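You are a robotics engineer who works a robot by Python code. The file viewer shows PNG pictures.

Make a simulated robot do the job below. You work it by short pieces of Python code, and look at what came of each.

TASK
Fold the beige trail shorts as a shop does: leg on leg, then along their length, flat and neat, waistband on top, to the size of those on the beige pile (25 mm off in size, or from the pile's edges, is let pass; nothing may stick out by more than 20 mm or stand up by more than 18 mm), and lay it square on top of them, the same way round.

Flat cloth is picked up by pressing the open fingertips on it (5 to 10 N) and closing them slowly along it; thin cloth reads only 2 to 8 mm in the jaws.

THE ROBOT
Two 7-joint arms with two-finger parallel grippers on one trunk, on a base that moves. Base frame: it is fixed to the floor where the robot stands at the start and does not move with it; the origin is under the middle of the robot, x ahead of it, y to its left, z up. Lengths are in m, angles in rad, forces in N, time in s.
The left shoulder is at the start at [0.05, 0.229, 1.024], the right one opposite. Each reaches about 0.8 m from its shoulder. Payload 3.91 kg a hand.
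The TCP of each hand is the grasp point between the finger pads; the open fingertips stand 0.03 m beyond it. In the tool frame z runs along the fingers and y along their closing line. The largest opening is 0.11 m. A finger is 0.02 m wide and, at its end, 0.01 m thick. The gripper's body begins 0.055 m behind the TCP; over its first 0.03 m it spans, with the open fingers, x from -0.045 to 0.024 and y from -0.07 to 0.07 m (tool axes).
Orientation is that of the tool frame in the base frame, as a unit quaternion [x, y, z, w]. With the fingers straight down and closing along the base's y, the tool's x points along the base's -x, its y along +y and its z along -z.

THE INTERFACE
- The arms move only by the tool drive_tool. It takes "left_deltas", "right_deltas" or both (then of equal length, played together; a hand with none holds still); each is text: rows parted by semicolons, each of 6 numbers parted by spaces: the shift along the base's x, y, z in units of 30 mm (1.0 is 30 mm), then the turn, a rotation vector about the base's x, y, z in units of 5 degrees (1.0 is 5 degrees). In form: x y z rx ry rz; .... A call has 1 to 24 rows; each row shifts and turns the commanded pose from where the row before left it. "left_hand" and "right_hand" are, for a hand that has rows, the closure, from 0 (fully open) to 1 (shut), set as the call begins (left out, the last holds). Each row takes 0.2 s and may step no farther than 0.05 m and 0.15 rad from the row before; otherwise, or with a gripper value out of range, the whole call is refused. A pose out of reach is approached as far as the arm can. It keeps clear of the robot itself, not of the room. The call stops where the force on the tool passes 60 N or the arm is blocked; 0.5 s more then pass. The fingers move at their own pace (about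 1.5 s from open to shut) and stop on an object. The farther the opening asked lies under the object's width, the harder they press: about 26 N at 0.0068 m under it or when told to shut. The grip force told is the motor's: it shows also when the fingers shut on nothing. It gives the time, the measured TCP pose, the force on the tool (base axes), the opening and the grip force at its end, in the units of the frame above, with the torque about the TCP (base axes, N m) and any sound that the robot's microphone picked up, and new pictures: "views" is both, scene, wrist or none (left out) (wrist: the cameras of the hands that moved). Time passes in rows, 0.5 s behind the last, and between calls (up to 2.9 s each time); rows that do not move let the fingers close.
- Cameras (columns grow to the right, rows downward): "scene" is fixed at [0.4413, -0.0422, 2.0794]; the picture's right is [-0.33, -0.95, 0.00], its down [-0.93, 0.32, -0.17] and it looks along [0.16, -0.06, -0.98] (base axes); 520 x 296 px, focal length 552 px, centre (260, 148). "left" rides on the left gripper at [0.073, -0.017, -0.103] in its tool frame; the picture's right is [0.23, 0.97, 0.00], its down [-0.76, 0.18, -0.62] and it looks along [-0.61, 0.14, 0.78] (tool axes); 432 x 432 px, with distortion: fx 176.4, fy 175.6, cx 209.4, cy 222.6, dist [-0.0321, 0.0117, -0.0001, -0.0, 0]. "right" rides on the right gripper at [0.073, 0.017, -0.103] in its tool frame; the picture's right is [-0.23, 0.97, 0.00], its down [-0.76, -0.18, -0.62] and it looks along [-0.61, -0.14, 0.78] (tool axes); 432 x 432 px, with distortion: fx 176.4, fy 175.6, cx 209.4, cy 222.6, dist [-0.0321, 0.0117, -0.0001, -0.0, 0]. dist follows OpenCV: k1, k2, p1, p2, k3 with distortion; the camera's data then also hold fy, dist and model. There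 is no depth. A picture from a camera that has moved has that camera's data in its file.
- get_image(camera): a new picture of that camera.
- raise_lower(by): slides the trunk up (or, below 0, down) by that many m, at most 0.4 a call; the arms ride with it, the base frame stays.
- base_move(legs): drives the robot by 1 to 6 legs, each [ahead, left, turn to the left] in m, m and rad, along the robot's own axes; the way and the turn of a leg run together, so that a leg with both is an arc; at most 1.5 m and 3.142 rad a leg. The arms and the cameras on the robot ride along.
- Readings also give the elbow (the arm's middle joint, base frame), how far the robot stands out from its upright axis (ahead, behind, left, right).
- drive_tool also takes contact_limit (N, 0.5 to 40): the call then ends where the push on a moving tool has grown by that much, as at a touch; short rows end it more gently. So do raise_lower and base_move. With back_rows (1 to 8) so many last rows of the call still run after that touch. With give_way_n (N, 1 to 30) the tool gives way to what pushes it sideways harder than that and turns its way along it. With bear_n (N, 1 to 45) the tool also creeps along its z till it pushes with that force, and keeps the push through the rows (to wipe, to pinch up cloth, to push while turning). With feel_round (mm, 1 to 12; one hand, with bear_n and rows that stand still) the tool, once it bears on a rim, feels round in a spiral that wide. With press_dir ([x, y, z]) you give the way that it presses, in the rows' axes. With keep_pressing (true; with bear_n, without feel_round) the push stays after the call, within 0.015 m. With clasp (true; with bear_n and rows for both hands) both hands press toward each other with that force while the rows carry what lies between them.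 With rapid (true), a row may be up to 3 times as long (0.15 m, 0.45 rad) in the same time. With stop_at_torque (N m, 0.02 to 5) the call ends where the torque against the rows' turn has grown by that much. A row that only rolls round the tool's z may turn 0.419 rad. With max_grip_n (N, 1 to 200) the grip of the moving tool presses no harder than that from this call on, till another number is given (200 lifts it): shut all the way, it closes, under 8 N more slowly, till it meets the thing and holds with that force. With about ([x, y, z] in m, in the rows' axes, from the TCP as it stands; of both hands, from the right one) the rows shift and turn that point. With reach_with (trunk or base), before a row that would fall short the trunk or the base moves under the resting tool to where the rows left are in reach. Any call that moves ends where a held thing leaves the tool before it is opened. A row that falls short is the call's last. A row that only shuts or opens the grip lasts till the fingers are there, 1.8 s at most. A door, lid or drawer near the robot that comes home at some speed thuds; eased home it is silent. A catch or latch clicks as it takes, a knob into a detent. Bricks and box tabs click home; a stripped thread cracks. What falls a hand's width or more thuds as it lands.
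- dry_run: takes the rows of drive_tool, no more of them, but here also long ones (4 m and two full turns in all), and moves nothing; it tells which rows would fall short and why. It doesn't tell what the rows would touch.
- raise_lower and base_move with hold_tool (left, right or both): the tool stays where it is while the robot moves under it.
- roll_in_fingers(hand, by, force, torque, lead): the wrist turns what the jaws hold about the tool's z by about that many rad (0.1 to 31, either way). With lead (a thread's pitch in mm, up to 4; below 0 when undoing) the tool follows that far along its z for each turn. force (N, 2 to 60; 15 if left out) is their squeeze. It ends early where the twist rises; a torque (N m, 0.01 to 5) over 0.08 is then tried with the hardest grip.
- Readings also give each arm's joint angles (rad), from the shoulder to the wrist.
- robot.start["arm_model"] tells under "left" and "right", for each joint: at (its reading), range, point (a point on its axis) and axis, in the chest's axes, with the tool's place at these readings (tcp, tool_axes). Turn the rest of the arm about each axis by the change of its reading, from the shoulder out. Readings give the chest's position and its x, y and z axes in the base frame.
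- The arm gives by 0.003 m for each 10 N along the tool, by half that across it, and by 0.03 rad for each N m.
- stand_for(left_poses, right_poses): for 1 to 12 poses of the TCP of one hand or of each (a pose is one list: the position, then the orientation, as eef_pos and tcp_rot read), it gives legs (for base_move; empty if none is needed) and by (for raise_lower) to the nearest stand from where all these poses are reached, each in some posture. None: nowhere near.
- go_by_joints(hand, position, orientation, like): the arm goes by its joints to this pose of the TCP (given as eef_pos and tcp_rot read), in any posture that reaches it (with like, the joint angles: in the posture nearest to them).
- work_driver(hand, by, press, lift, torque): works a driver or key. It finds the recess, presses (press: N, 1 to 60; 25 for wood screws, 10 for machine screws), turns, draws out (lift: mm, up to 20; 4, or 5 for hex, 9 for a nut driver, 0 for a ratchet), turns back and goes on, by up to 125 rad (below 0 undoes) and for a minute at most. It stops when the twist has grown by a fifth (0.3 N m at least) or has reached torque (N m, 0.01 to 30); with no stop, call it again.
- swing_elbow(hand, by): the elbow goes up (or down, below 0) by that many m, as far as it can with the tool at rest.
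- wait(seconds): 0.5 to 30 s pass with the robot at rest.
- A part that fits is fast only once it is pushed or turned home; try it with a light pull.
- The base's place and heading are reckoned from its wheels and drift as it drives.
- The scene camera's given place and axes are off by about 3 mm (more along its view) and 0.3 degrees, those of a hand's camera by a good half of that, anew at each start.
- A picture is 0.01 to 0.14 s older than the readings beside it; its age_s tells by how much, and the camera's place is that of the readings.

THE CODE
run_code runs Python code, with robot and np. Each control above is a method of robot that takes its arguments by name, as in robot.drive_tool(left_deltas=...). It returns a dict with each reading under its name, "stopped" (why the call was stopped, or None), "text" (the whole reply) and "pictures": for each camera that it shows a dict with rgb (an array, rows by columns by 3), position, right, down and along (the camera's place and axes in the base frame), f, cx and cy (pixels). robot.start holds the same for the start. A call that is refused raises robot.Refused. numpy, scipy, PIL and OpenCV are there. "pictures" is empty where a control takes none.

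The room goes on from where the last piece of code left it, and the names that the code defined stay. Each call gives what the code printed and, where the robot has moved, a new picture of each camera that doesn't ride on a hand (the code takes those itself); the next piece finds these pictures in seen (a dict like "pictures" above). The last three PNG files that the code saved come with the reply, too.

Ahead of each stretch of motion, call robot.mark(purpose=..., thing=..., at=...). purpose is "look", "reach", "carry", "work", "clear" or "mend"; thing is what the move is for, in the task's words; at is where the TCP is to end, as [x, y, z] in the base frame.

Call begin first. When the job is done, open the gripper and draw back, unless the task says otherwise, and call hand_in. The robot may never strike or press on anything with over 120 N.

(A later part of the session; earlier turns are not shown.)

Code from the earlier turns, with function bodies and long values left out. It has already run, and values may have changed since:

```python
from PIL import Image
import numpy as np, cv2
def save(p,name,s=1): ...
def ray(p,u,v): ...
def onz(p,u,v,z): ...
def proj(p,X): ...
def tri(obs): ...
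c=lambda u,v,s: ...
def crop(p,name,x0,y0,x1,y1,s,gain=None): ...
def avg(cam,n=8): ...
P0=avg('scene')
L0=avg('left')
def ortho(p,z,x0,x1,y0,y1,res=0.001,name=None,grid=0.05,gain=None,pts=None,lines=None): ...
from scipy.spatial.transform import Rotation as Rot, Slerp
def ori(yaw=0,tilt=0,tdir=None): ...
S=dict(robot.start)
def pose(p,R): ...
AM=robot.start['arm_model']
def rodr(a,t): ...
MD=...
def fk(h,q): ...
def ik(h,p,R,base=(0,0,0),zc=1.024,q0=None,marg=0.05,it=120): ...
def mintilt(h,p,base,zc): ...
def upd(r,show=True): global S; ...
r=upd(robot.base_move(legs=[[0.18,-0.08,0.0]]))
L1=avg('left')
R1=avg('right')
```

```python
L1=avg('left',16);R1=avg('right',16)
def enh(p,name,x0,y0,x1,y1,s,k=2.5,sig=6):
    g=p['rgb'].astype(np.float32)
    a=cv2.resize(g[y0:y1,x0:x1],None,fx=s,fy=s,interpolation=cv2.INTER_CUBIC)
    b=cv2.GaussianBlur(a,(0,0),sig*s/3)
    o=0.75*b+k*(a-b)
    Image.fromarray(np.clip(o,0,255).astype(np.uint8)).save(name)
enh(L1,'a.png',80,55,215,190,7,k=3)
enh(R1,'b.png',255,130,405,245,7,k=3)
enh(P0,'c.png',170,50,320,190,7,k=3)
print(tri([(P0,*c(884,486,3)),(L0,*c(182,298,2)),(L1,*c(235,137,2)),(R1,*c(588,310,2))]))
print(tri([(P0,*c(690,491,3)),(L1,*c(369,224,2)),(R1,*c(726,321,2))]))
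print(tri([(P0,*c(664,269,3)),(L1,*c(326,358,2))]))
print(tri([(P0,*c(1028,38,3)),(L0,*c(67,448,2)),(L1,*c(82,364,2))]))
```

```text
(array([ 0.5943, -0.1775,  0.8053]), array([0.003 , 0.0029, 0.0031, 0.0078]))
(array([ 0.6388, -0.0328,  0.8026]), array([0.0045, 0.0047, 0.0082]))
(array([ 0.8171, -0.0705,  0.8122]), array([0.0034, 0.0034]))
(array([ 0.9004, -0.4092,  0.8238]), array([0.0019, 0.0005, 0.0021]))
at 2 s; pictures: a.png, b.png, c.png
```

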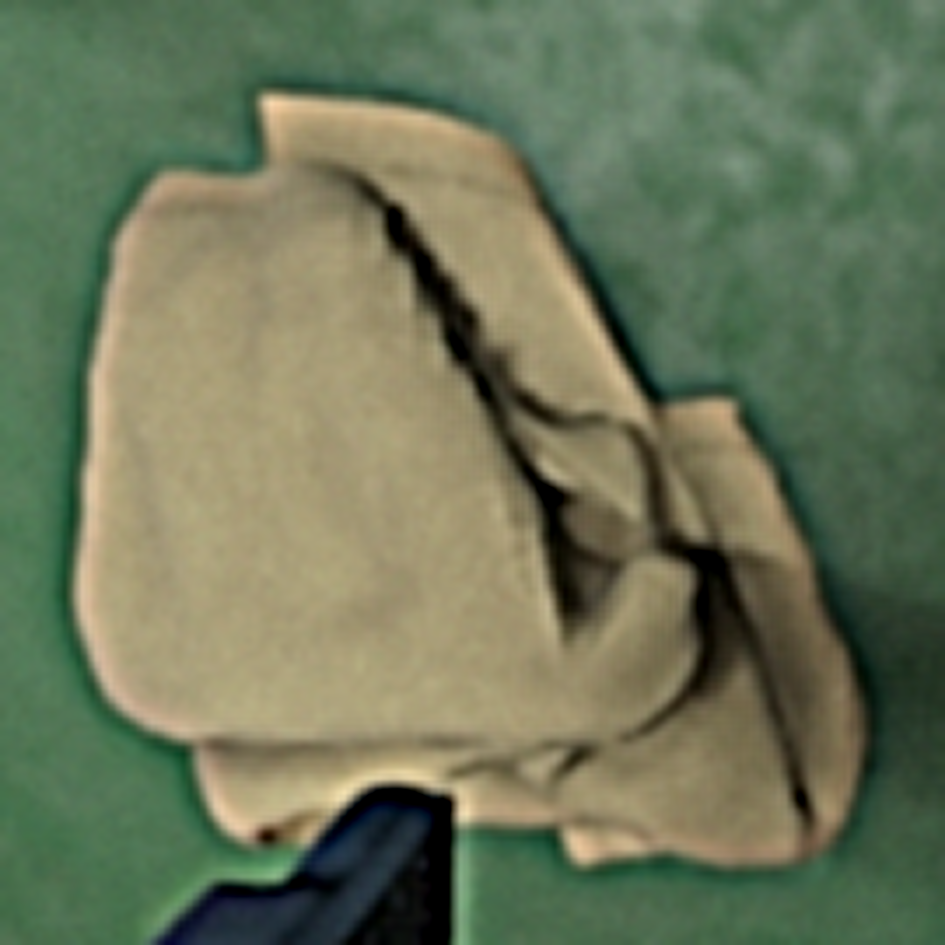

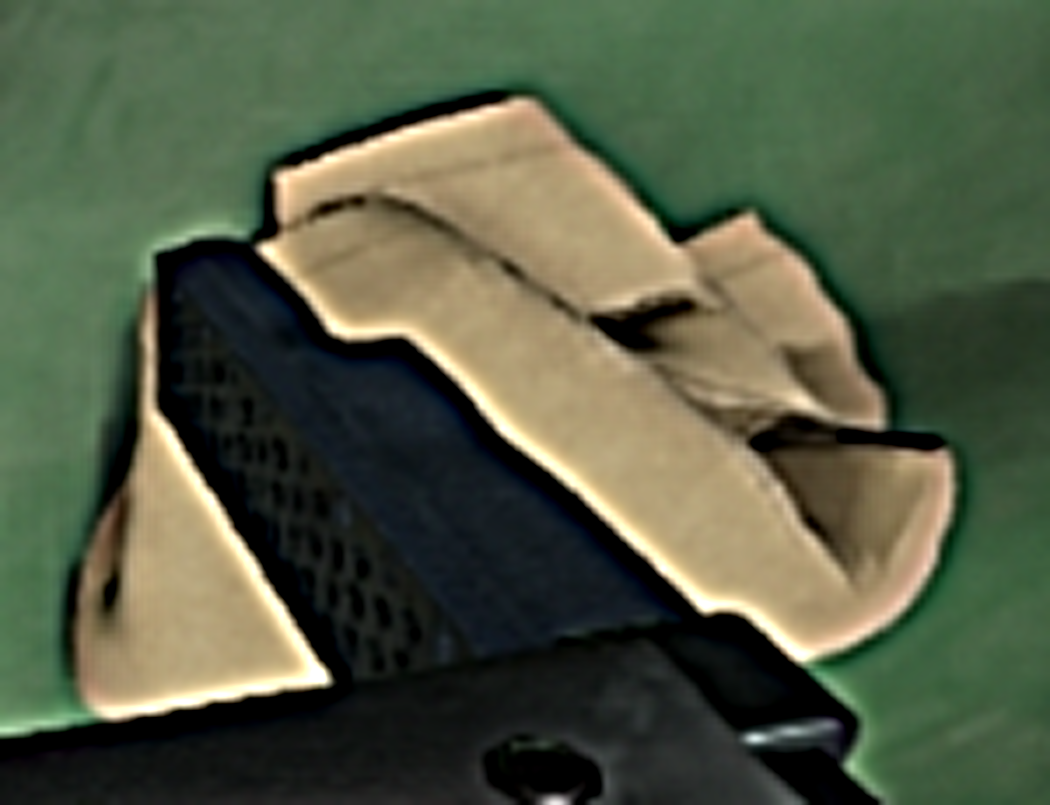

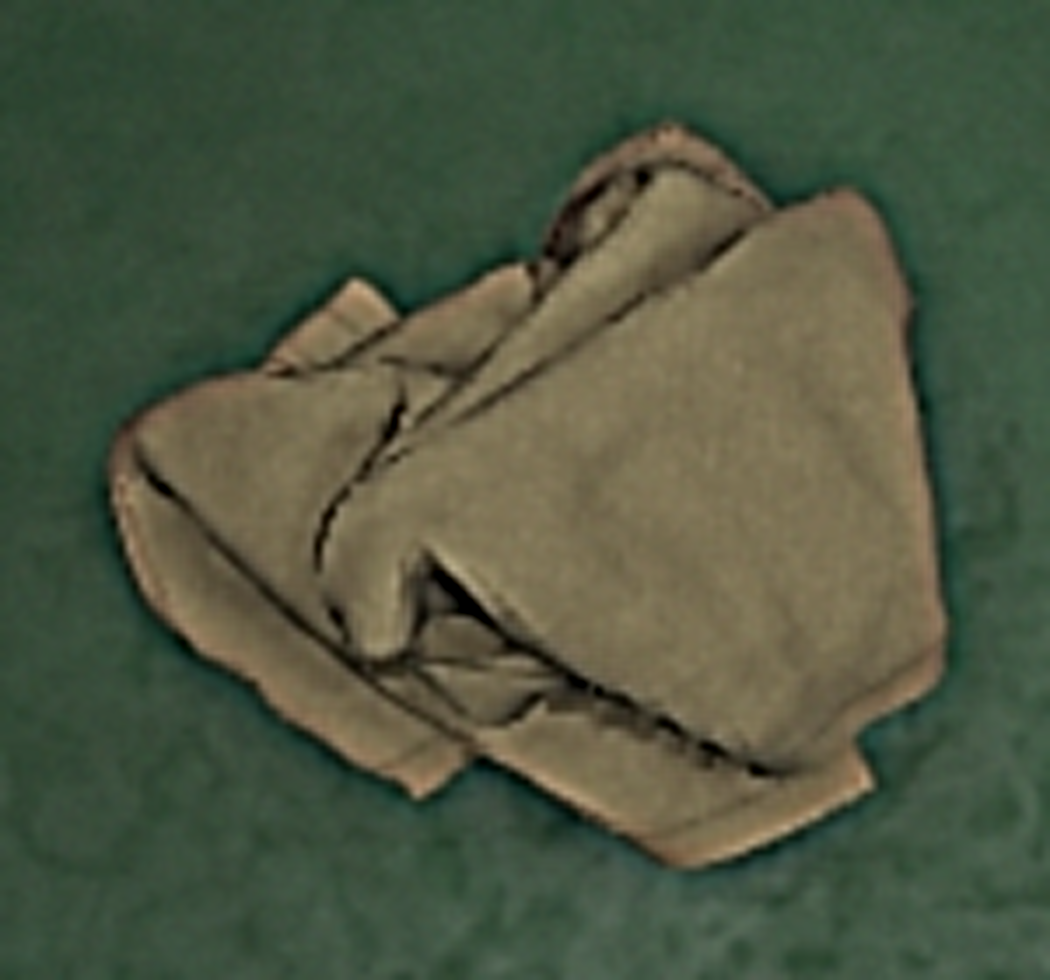

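```python
from scipy.interpolate import PchipInterpolator, CubicSpline
def cur(h): return np.array(S[h+'_eef_pos']),Rot.from_quat(S[h+'_tcp_rot'])
def tip(h):
    p,R=cur(h); return p+0.03*R.apply([0,0,1])
def curve(h,wps,m=400):
    p,R=cur(h); P=[tip(h)]+[np.array(w[0],float) for w in wps]; Rs=[R]
    for w in wps: Rs.append(w[1] if (len(w)>1 and w[1] is not None) else Rs[-1])
    return np.array(P),Rs
def plan(left=None,right=None,n=None,step=0.04,astep=0.12,ease=True,smooth=True,hold=0):
    """waypoints are (fingertip point, Rot); same number for both hands"""
    C={h:curve(h,w) for h,w in(('left',left),('right',right)) if w}
    K=len(next(iter(C.values()))[0])
    seg=np.array([max(max(np.linalg.norm(P[i+1]-P[i])/step,(Rs[i+1]*Rs[i].inv()).magnitude()/astep) for P,Rs in C.values()) for i in range(K-1)])+1e-3
    T=np.r_[0,np.cumsum(seg)]
    N=n or max(1,int(np.ceil(T[-1]+(1 if ease and T[-1]>2 else 0))))
    while True:
        w=np.ones(N)
        if ease and N>=4: w[0]=w[-1]=0.5
        ts=np.clip(np.r_[0,np.cumsum(w)]/w.sum()*T[-1],0,T[-1])
        out={};ok=True
        for h,(P,Rs) in C.items():
            X=PchipInterpolator(T,P)(ts) if smooth else np.stack([np.interp(ts,T,P[:,k]) for k in range(3)],1)
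            Q=Slerp(T,Rot.concatenate(Rs))(ts); X=X-0.03*Q.apply([0,0,1])
            d=np.diff(X,axis=0); a=(Q[1:]*Q[:-1].inv()).as_rotvec()
            if np.linalg.norm(d,axis=1).max()>0.0495 or np.linalg.norm(a,axis=1).max()>0.148: ok=False
            out[h]=np.vstack([np.hstack([d/0.03,np.degrees(a)/5]),np.zeros((hold,6))])
        if ok: return out
        N+=1
def txt(a): return '; '.join(' '.join('%.4f'%v for v in r) for r in a)
def dry(pl):
    N=len(next(iter(pl.values()))); print('rows',N)
    if N>24:
        k=int(np.ceil(N/24)); p2={}
        for h,a in pl.items():
            rows=[]
            for i in range(0,N,k):
                Q=Rot.identity()
                for r in a[i:i+k]: Q=Rot.from_rotvec(np.radians(r[3:]*5))*Q
                rows.append(np.r_[a[i:i+k,:3].sum(0),np.degrees(Q.as_rotvec())/5])
            p2[h]=np.array(rows)
        pl=p2
    print(robot.dry_run(**{h+'_deltas':txt(a) for h,a in pl.items()})['text'])
def go(pl,lh=None,rh=None,show=True,**kw):
    N=len(next(iter(pl.values()))); k=int(np.ceil(N/24)); e=np.linspace(0,N,k+1).round().astype(int)
    for i in range(k):
        a={h+'_deltas':txt(v[e[i]:e[i+1]]) for h,v in pl.items()}
        if lh is not None: a['left_hand']=lh
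        if rh is not None: a['right_hand']=rh
        r=upd(robot.drive_tool(**a,**kw),show and i==k-1)
        if r['stopped']: print('STOPPED',r['stopped']); break
    return r
def mark(purpose,thing,t,R=None):
    t=np.array(t,float)-0.03*(R.apply([0,0,1]) if R is not None else np.array([0,0,-1]))
    robot.mark(purpose=purpose,thing=thing,at=[round(float(v),4) for v in t])
cl=lambda w:1-w/0.11
ortho(P0,0.803,0.55,0.87,-0.28,0.06,res=0.0004,name='a.png',grid=0.02,gain=(30,200))
pl=plan(left=[([0.662,-0.025,0.87],ori(-55))],right=[([0.57,-0.25,0.91],ori(0))])
dry(pl)
```

```text
rows 10
every row is in reach
at 2 s; pictures: scene, a.png
```

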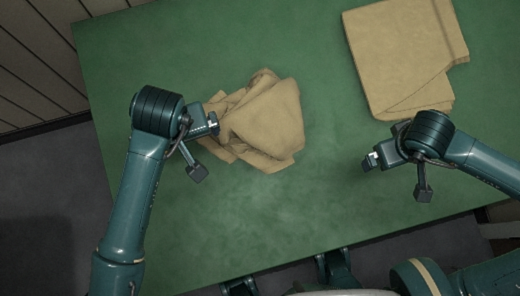

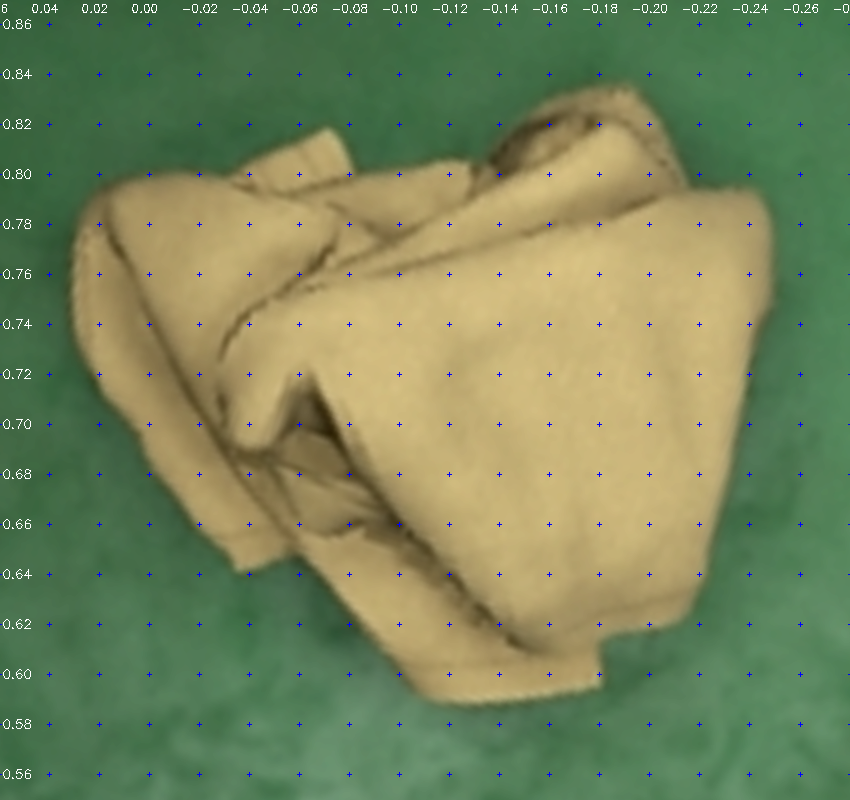

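```python
mark('reach','beige trail shorts',[0.665,-0.028,0.86])
pl=plan(left=[([0.665,-0.028,0.86],ori(-55))],right=[([0.575,-0.255,0.90],ori(0))])
r=go(pl,lh=cl(0.04),rh=cl(0.036))
def fingers(h,z=None):
    p,R=cur(h); w=S[h+'_grip_width']/2; out=[]
    for s in(1,-1):
        q=np.array([p+R.apply([a,s*b,0.03]) for a,b in((-.01,w),(.01,w),(.01,w+.01),(-.01,w+.01),(-.01,w))])
        out.append(q)
    return out
L2=avg('left');R2=avg('right')
save(L2,'a.png',2);save(R2,'b.png',2)
ortho(L2,0.802,0.55,0.87,-0.28,0.06,res=0.0004,name='c.png',grid=0.02,lines=fingers('left'))
```

```text
t 4.3 stop None base [0.1854, -0.0806, -0.001] chest z 1.0244
  left [0.6656, -0.0273, 0.889] [0.46, 0.888, 0.001, -0.002] F [-0.1, 0.0, 0.2] w 0.0403 g 0.1 elb [0.5131, 0.2249, 1.136] q [1.976, 0.312, -1.957, 1.522, -1.164, 1.358, -3.007]
  right [0.5761, -0.2548, 0.9302] [-0.002, 1.0, -0.001, -0.003] F [-0.2, -0.2, 0.3] w 0.0356 g 0.1 elb [0.4162, -0.498, 1.1918] q [-0.78, 2.442, 0.941, 2.011, -1.054, 1.3, -2.101]
at 4 s; pictures: scene, a.png, b.png, c.png
```

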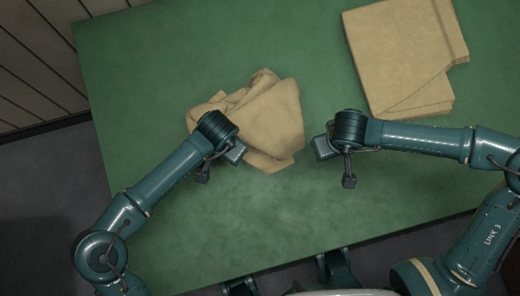

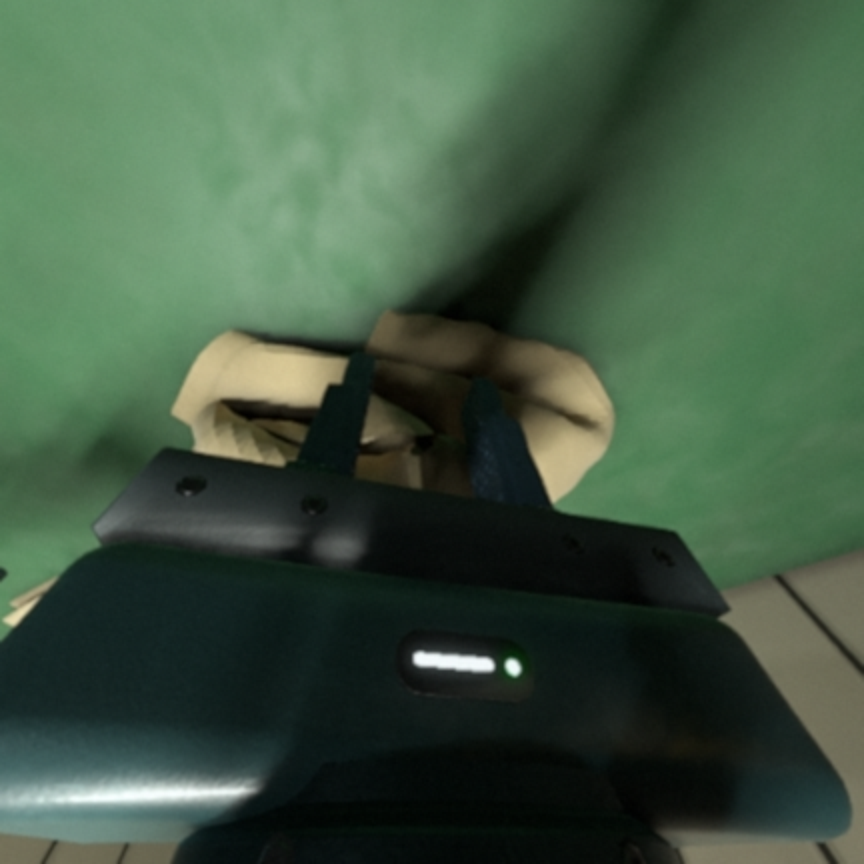

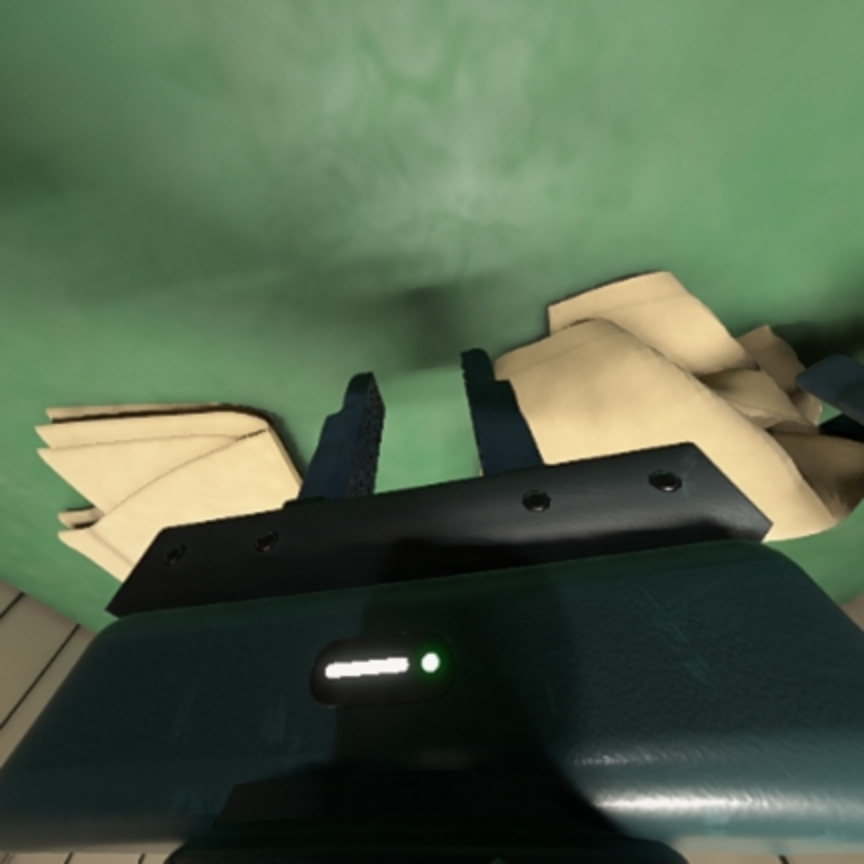

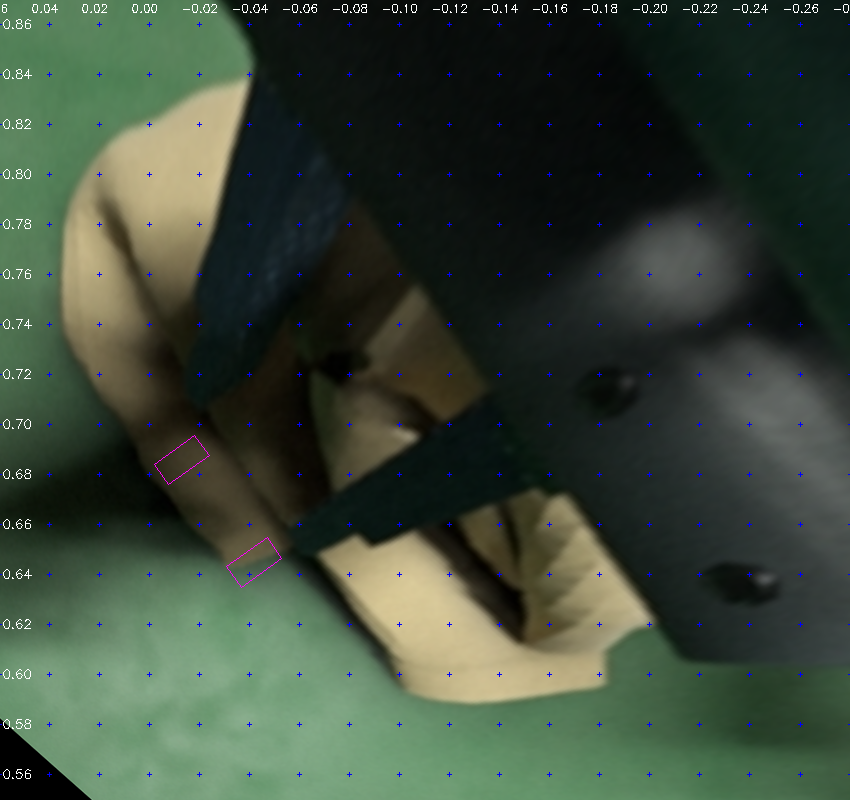

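```python
mark('reach','beige trail shorts',[0.670,-0.025,0.80])
r=go(plan(left=[([0.670,-0.025,0.825],ori(-54)),([0.670,-0.025,0.785],ori(-54))],step=0.01,ease=False),contact_limit=5)
print(r['text'])
L3=avg('left',4);save(L3,'a.png',2)
```

```text
t 7.3 stop stopped in row 7 (left hand): the force on the tool changed by as much as was asked; the commanded pose now lies on the row's line, as far along as the tool got base [0.1854, -0.0806, -0.001] chest z 1.0243
  left [0.6698, -0.0256, 0.8375] [0.455, 0.89, -0.002, 0.001] F [-0.4, 0.5, 3.0] w 0.0403 g 0.4 elb [0.523, 0.2249, 1.109] q [1.881, 0.311, -1.993, 1.524, -1.244, 1.271, -2.986]
  right [0.5757, -0.2551, 0.9304] [-0.002, 1.0, -0.001, -0.002] F [-0.1, -0.2, 0.1] w 0.0356 g 0.0 elb [0.4149, -0.4978, 1.192] q [-0.78, 2.44, 0.941, 2.011, -1.054, 1.3, -2.101]
STOPPED stopped in row 7 (left hand): the force on the tool changed by as much as was asked; the commanded pose now lies on the row's line, as far along as the tool got
time_s: 7.3
left_eef_pos: [0.6698, -0.0256, 0.8375]
left_tcp_rot: [0.455, 0.89, -0.002, 0.001]
left_contact_force: [-0.4, 0.5, 3.0]
left_torque: [-0.02, -0.08, 0.01]
left_grip_width: 0.0403
left_gripper_force: 0.4
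left_joint angles: [1.881, 0.311, -1.993, 1.524, -1.244, 1.271, -2.986]
left_elbow: [0.523, 0.2249, 1.109]
right_eef_pos: [0.5757, -0.2551, 0.9304]
right_tcp_rot: [-0.002, 1.0, -0.001, -0.002]
right_contact_force: [-0.1, -0.2, 0.1]
right_torque: [0.03, -0.01, 0.0]
right_grip_width: 0.0356
right_gripper_force: 0.0
right_joint angles: [-0.78, 2.44, 0.941, 2.011, -1.054, 1.3, -2.101]
right_elbow: [0.4149, -0.4978, 1.192]
left joints allow a turn about the tool's z of: [0.0, -6.283]
trunk travel left (down, up): [-0.244, 0.259]
robot x, y, heading: [0.1854, -0.0806, -0.001]
stands out: [0.54, 0.3, 0.37, 0.49]
chest position: [0.1831, -0.0813, 1.0243]
chest axes: [[1.0, -0.0013, 0.0004], [0.0013, 1.0, 0.0], [-0.0004, 0.0, 1.0]]
stopped in row 7 (left hand): the force on the tool changed by as much as was asked; the commanded pose now lies on the row's line, as far along as the tool got
at 7 s; pictures: scene, a.png
```

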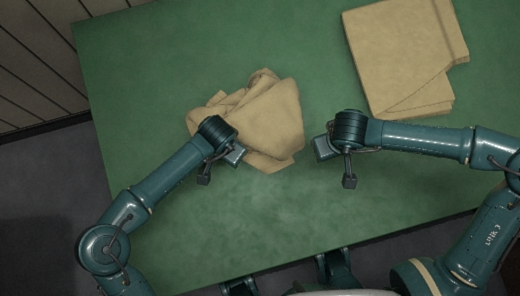

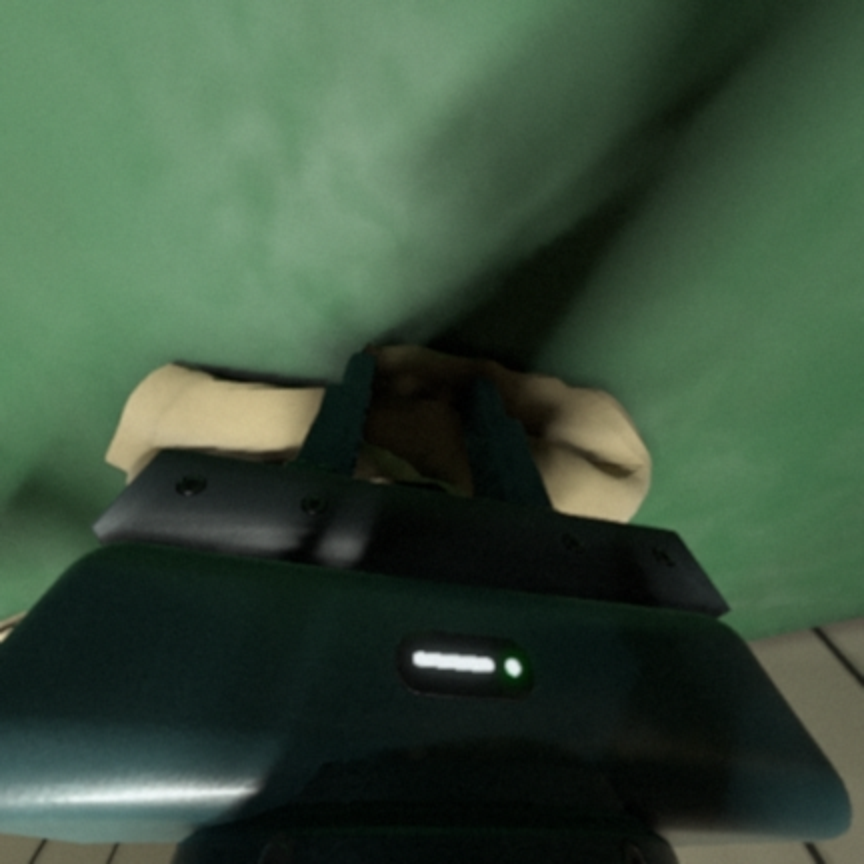

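```python
def still(hs,n): return {h:np.zeros((n,6)) for h in hs}
mark('work','beige trail shorts',tip('left'))
r=go(still(['left'],3),bear_n=7)
r=go(still(['left'],6),lh=1.0,bear_n=7)
print(r['text'][-400:])
L3=avg('left',4);L3g=dict(L3);L3g['rgb']=(255*(L3['rgb']/255.)**0.55).astype(np.uint8);crop(L3g,'a.png',110,110,330,270,5)
```

```text
t 8.1 stop None base [0.1854, -0.0806, -0.001] chest z 1.0244
  left [0.6696, -0.0255, 0.8368] [0.456, 0.89, -0.001, 0.003] F [0.0, 0.5, 6.4] w 0.0403 g 0.2 elb [0.523, 0.2249, 1.109] q [1.881, 0.312, -1.995, 1.531, -1.25, 1.267, -2.979]
  right [0.5757, -0.2551, 0.9306] [-0.002, 1.0, -0.001, -0.002] F [-0.1, -0.2, 0.2] w 0.0356 g 0.1 elb [0.4149, -0.4978, 1.192] q [-0.78, 2.44, 0.941, 2.011, -1.054, 1.299, -2.101]
t 14.4 stop None base [0.1854, -0.0806, -0.001] chest z 1.0243
  left [0.6699, -0.0253, 0.8365] [0.454, 0.891, -0.002, 0.003] F [-0.3, 0.8, 6.9] w 0.0061 g 13.7 elb [0.523, 0.2251, 1.1081] q [1.878, 0.314, -1.991, 1.527, -1.25, 1.267, -2.979]
  right [0.5756, -0.2551, 0.9307] [-0.002, 1.0, -0.001, -0.002] F [-0.1, -0.1, 0.2] w 0.0356 g 0.1 elb [0.4149, -0.4978, 1.192] q [-0.78, 2.44, 0.941, 2.011, -1.054, 1.3, -2.101]
es: [-0.78, 2.44, 0.941, 2.011, -1.054, 1.3, -2.101]
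right_elbow: [0.4149, -0.4978, 1.192]
left joints allow a turn about the tool's z of: [0.0, -6.283]
trunk travel left (down, up): [-0.244, 0.259]
robot x, y, heading: [0.1854, -0.0806, -0.001]
stands out: [0.54, 0.3, 0.38, 0.49]
chest position: [0.183, -0.0813, 1.0243]
chest axes: [[1.0, -0.0013, 0.0006], [0.0013, 1.0, 0.0], [-0.0006, 0.0, 1.0]]
at 14 s; pictures: scene, a.png
```

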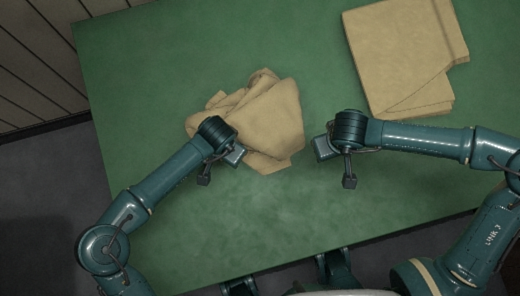

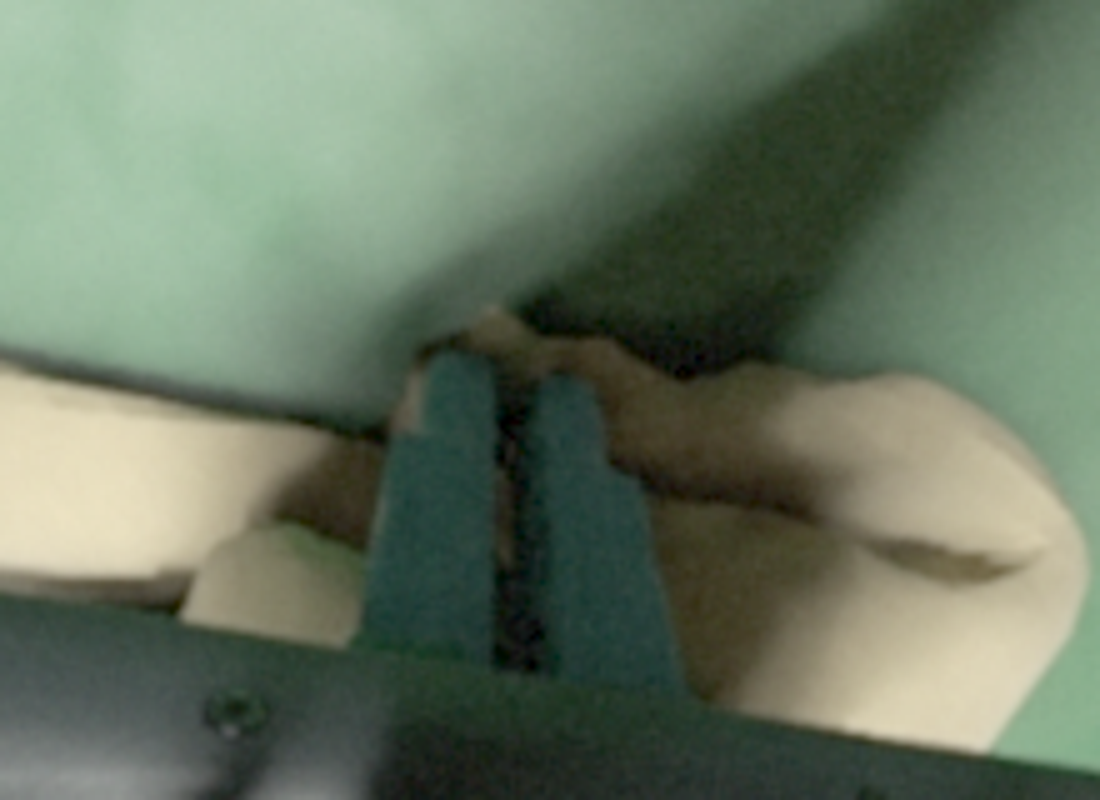

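```python
mark('reach','beige trail shorts',[0.600,-0.158,0.85])
pl=plan(left=[([0.668,-0.01,0.845],ori(-50)),([0.665,0.04,0.87],ori(-38))],right=[([0.583,-0.225,0.885],ori(0)),([0.600,-0.158,0.85],ori(0))],step=0.025)
r=go(pl)
L2=avg('left',4);R2=avg('right',4)
def gam(p,g=0.6):
    q=dict(p);q['rgb']=(255*(p['rgb']/255.)**g).astype(np.uint8);return q
save(gam(L2),'a.png',2);save(R2,'b.png',2)
ortho(R2,0.81,0.52,0.72,-0.28,0.0,res=0.0003,name='c.png',grid=0.02,lines=fingers('right'))
```

```text
t 15.9 stop None base [0.1854, -0.0806, -0.001] chest z 1.0236
  left [0.6645, 0.0307, 0.8963] [0.343, 0.939, 0.0, 0.0] F [0.5, -0.5, -0.8] w 0.0032 g 6.4 elb [0.494, 0.2731, 1.1379] q [2.012, 0.476, -1.979, 1.616, -1.182, 1.374, -2.82]
  right [0.5927, -0.1879, 0.8945] [0.002, 1.0, 0.003, 0.0] F [-0.1, 0.0, 0.3] w 0.0356 g 0.1 elb [0.482, -0.465, 1.1269] q [-1.157, 2.56, 1.281, 1.913, -1.262, 1.405, -1.883]
at 16 s; pictures: scene, a.png, b.png, c.png
```

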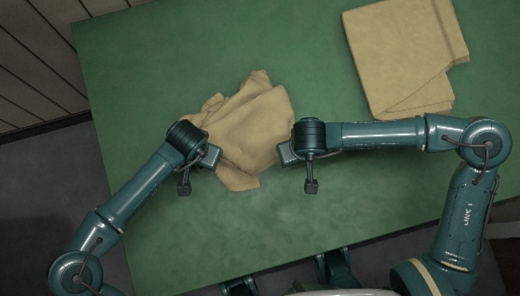

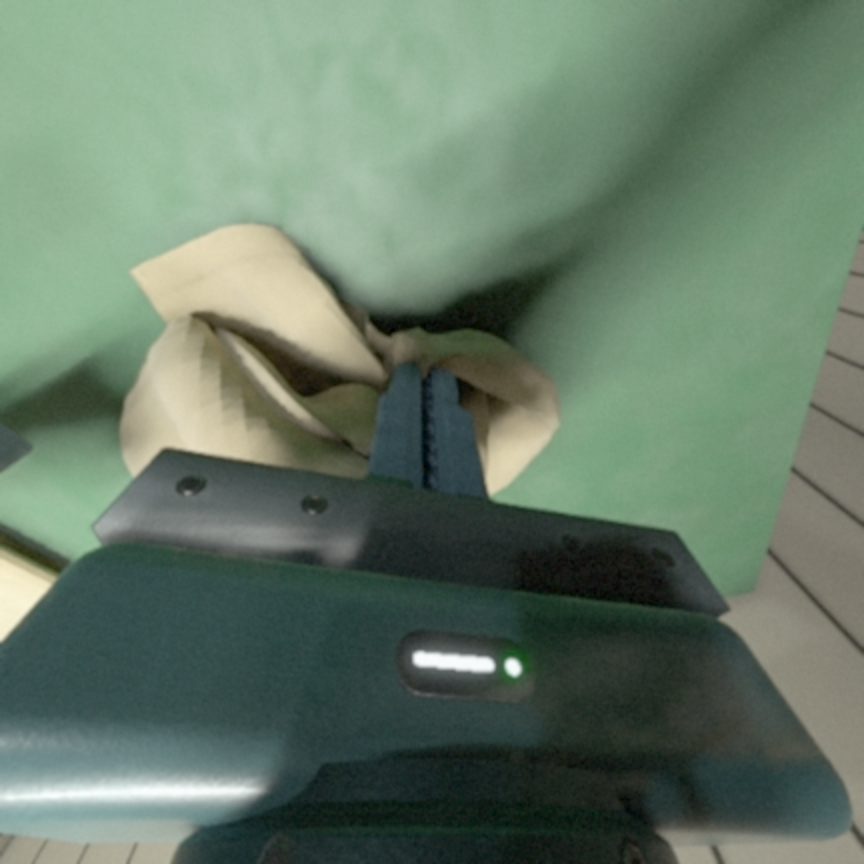

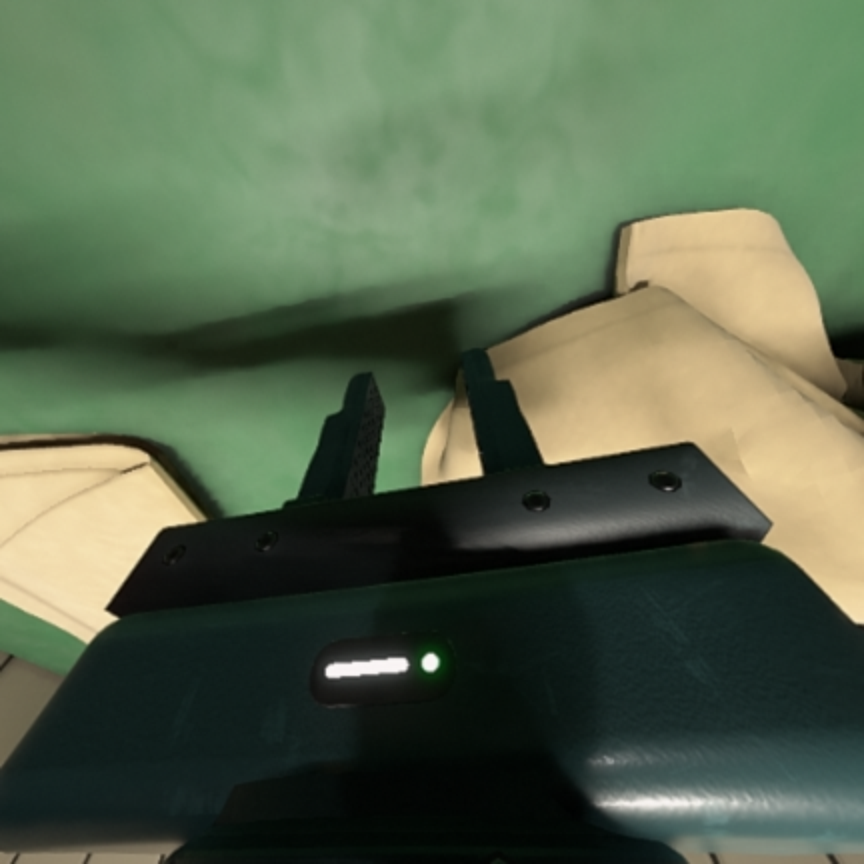

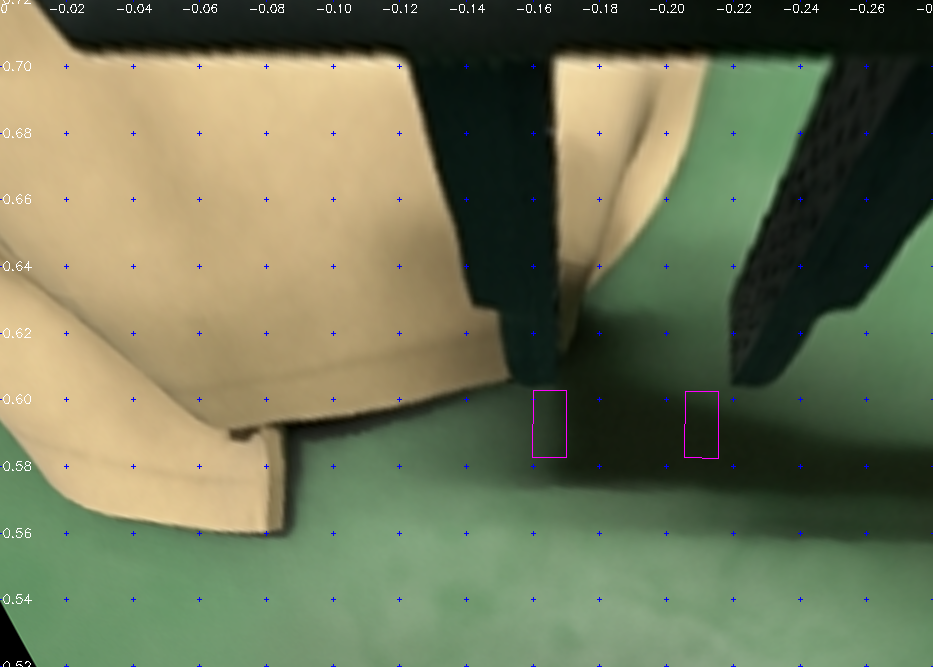

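```python
print(r['text'])
P1=avg('scene')
ortho(P1,0.81,0.5,0.9,-0.28,0.14,res=0.0005,name='a.png',grid=0.02,gain=(20,200))
enh(R2,'b.png',280,85,432,215,7,k=2)
print(tri([(L2,*c(131,270,2)),(R2,*c(620,229,2))]))
```

```text
time_s: 15.9
left_eef_pos: [0.6645, 0.0307, 0.8963]
left_tcp_rot: [0.343, 0.939, 0.0, 0.0]
left_contact_force: [0.5, -0.5, -0.8]
left_torque: [0.04, 0.05, -0.01]
left_grip_width: 0.0032
left_gripper_force: 6.4
left_joint angles: [2.012, 0.476, -1.979, 1.616, -1.182, 1.374, -2.82]
left_elbow: [0.494, 0.2731, 1.1379]
right_eef_pos: [0.5927, -0.1879, 0.8945]
right_tcp_rot: [0.002, 1.0, 0.003, 0.0]
right_contact_force: [-0.1, 0.0, 0.3]
right_torque: [0.01, -0.02, 0.0]
right_grip_width: 0.0356
right_gripper_force: 0.1
right_joint angles: [-1.157, 2.56, 1.281, 1.913, -1.262, 1.405, -1.883]
right_elbow: [0.482, -0.465, 1.1269]
right hand out of reach, approached as far as the arm can: row 5 (row 5: joint 1, 2 at its end (1 is at the shoulder); short by 0.021 m and 0.0 rad)
left joints allow a turn about the tool's z of: [0.175, -6.109]
right joints allow a turn about the tool's z of: [4.887, -1.047]
trunk travel left (down, up): [-0.244, 0.259]
robot x, y, heading: [0.1854, -0.0806, -0.001]
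stands out: [0.54, 0.3, 0.42, 0.45]
chest position: [0.1838, -0.0813, 1.0236]
chest axes: [[1.0, -0.0014, -0.0001], [0.0014, 1.0, 0.0], [0.0001, 0.0, 1.0]]
(array([ 0.5651, -0.0841,  0.8058]), array([0.0027, 0.0027]))
at 16 s; pictures: a.png, b.png
```

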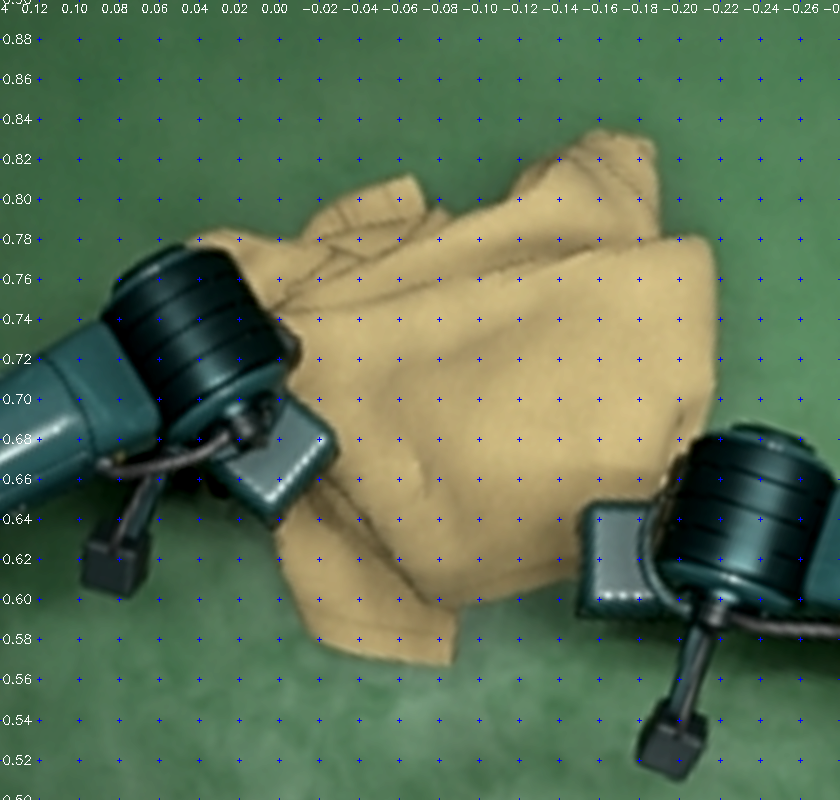

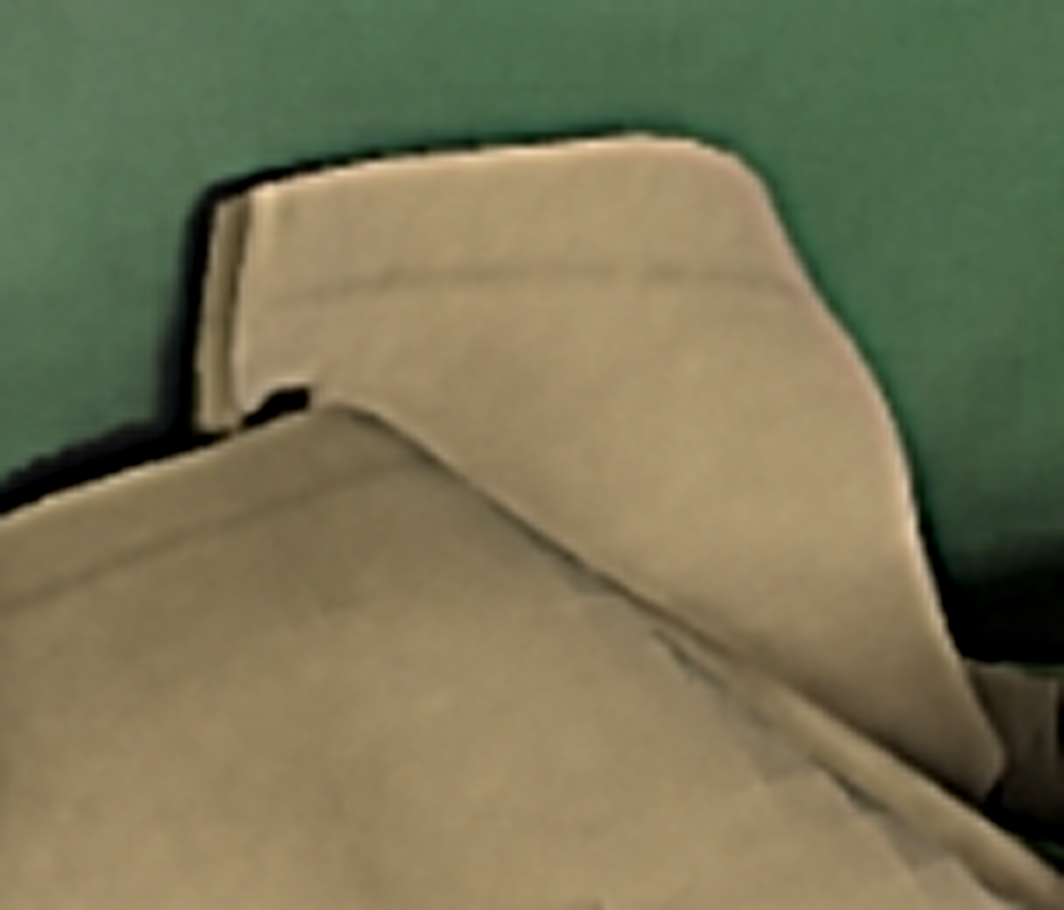

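```python
P1=avg('scene',24)
enh(P1,'a.png',185,58,285,128,11,k=3.5,sig=5)
enh(P0,'b.png',420,20,490,125,9,k=3.5,sig=5)
L2=avg('left',12)
enh(gam(L2,0.7),'c.png',50,100,290,260,5,k=2.5,sig=8)
```

```text
at 16 s; pictures: a.png, b.png, c.png
```

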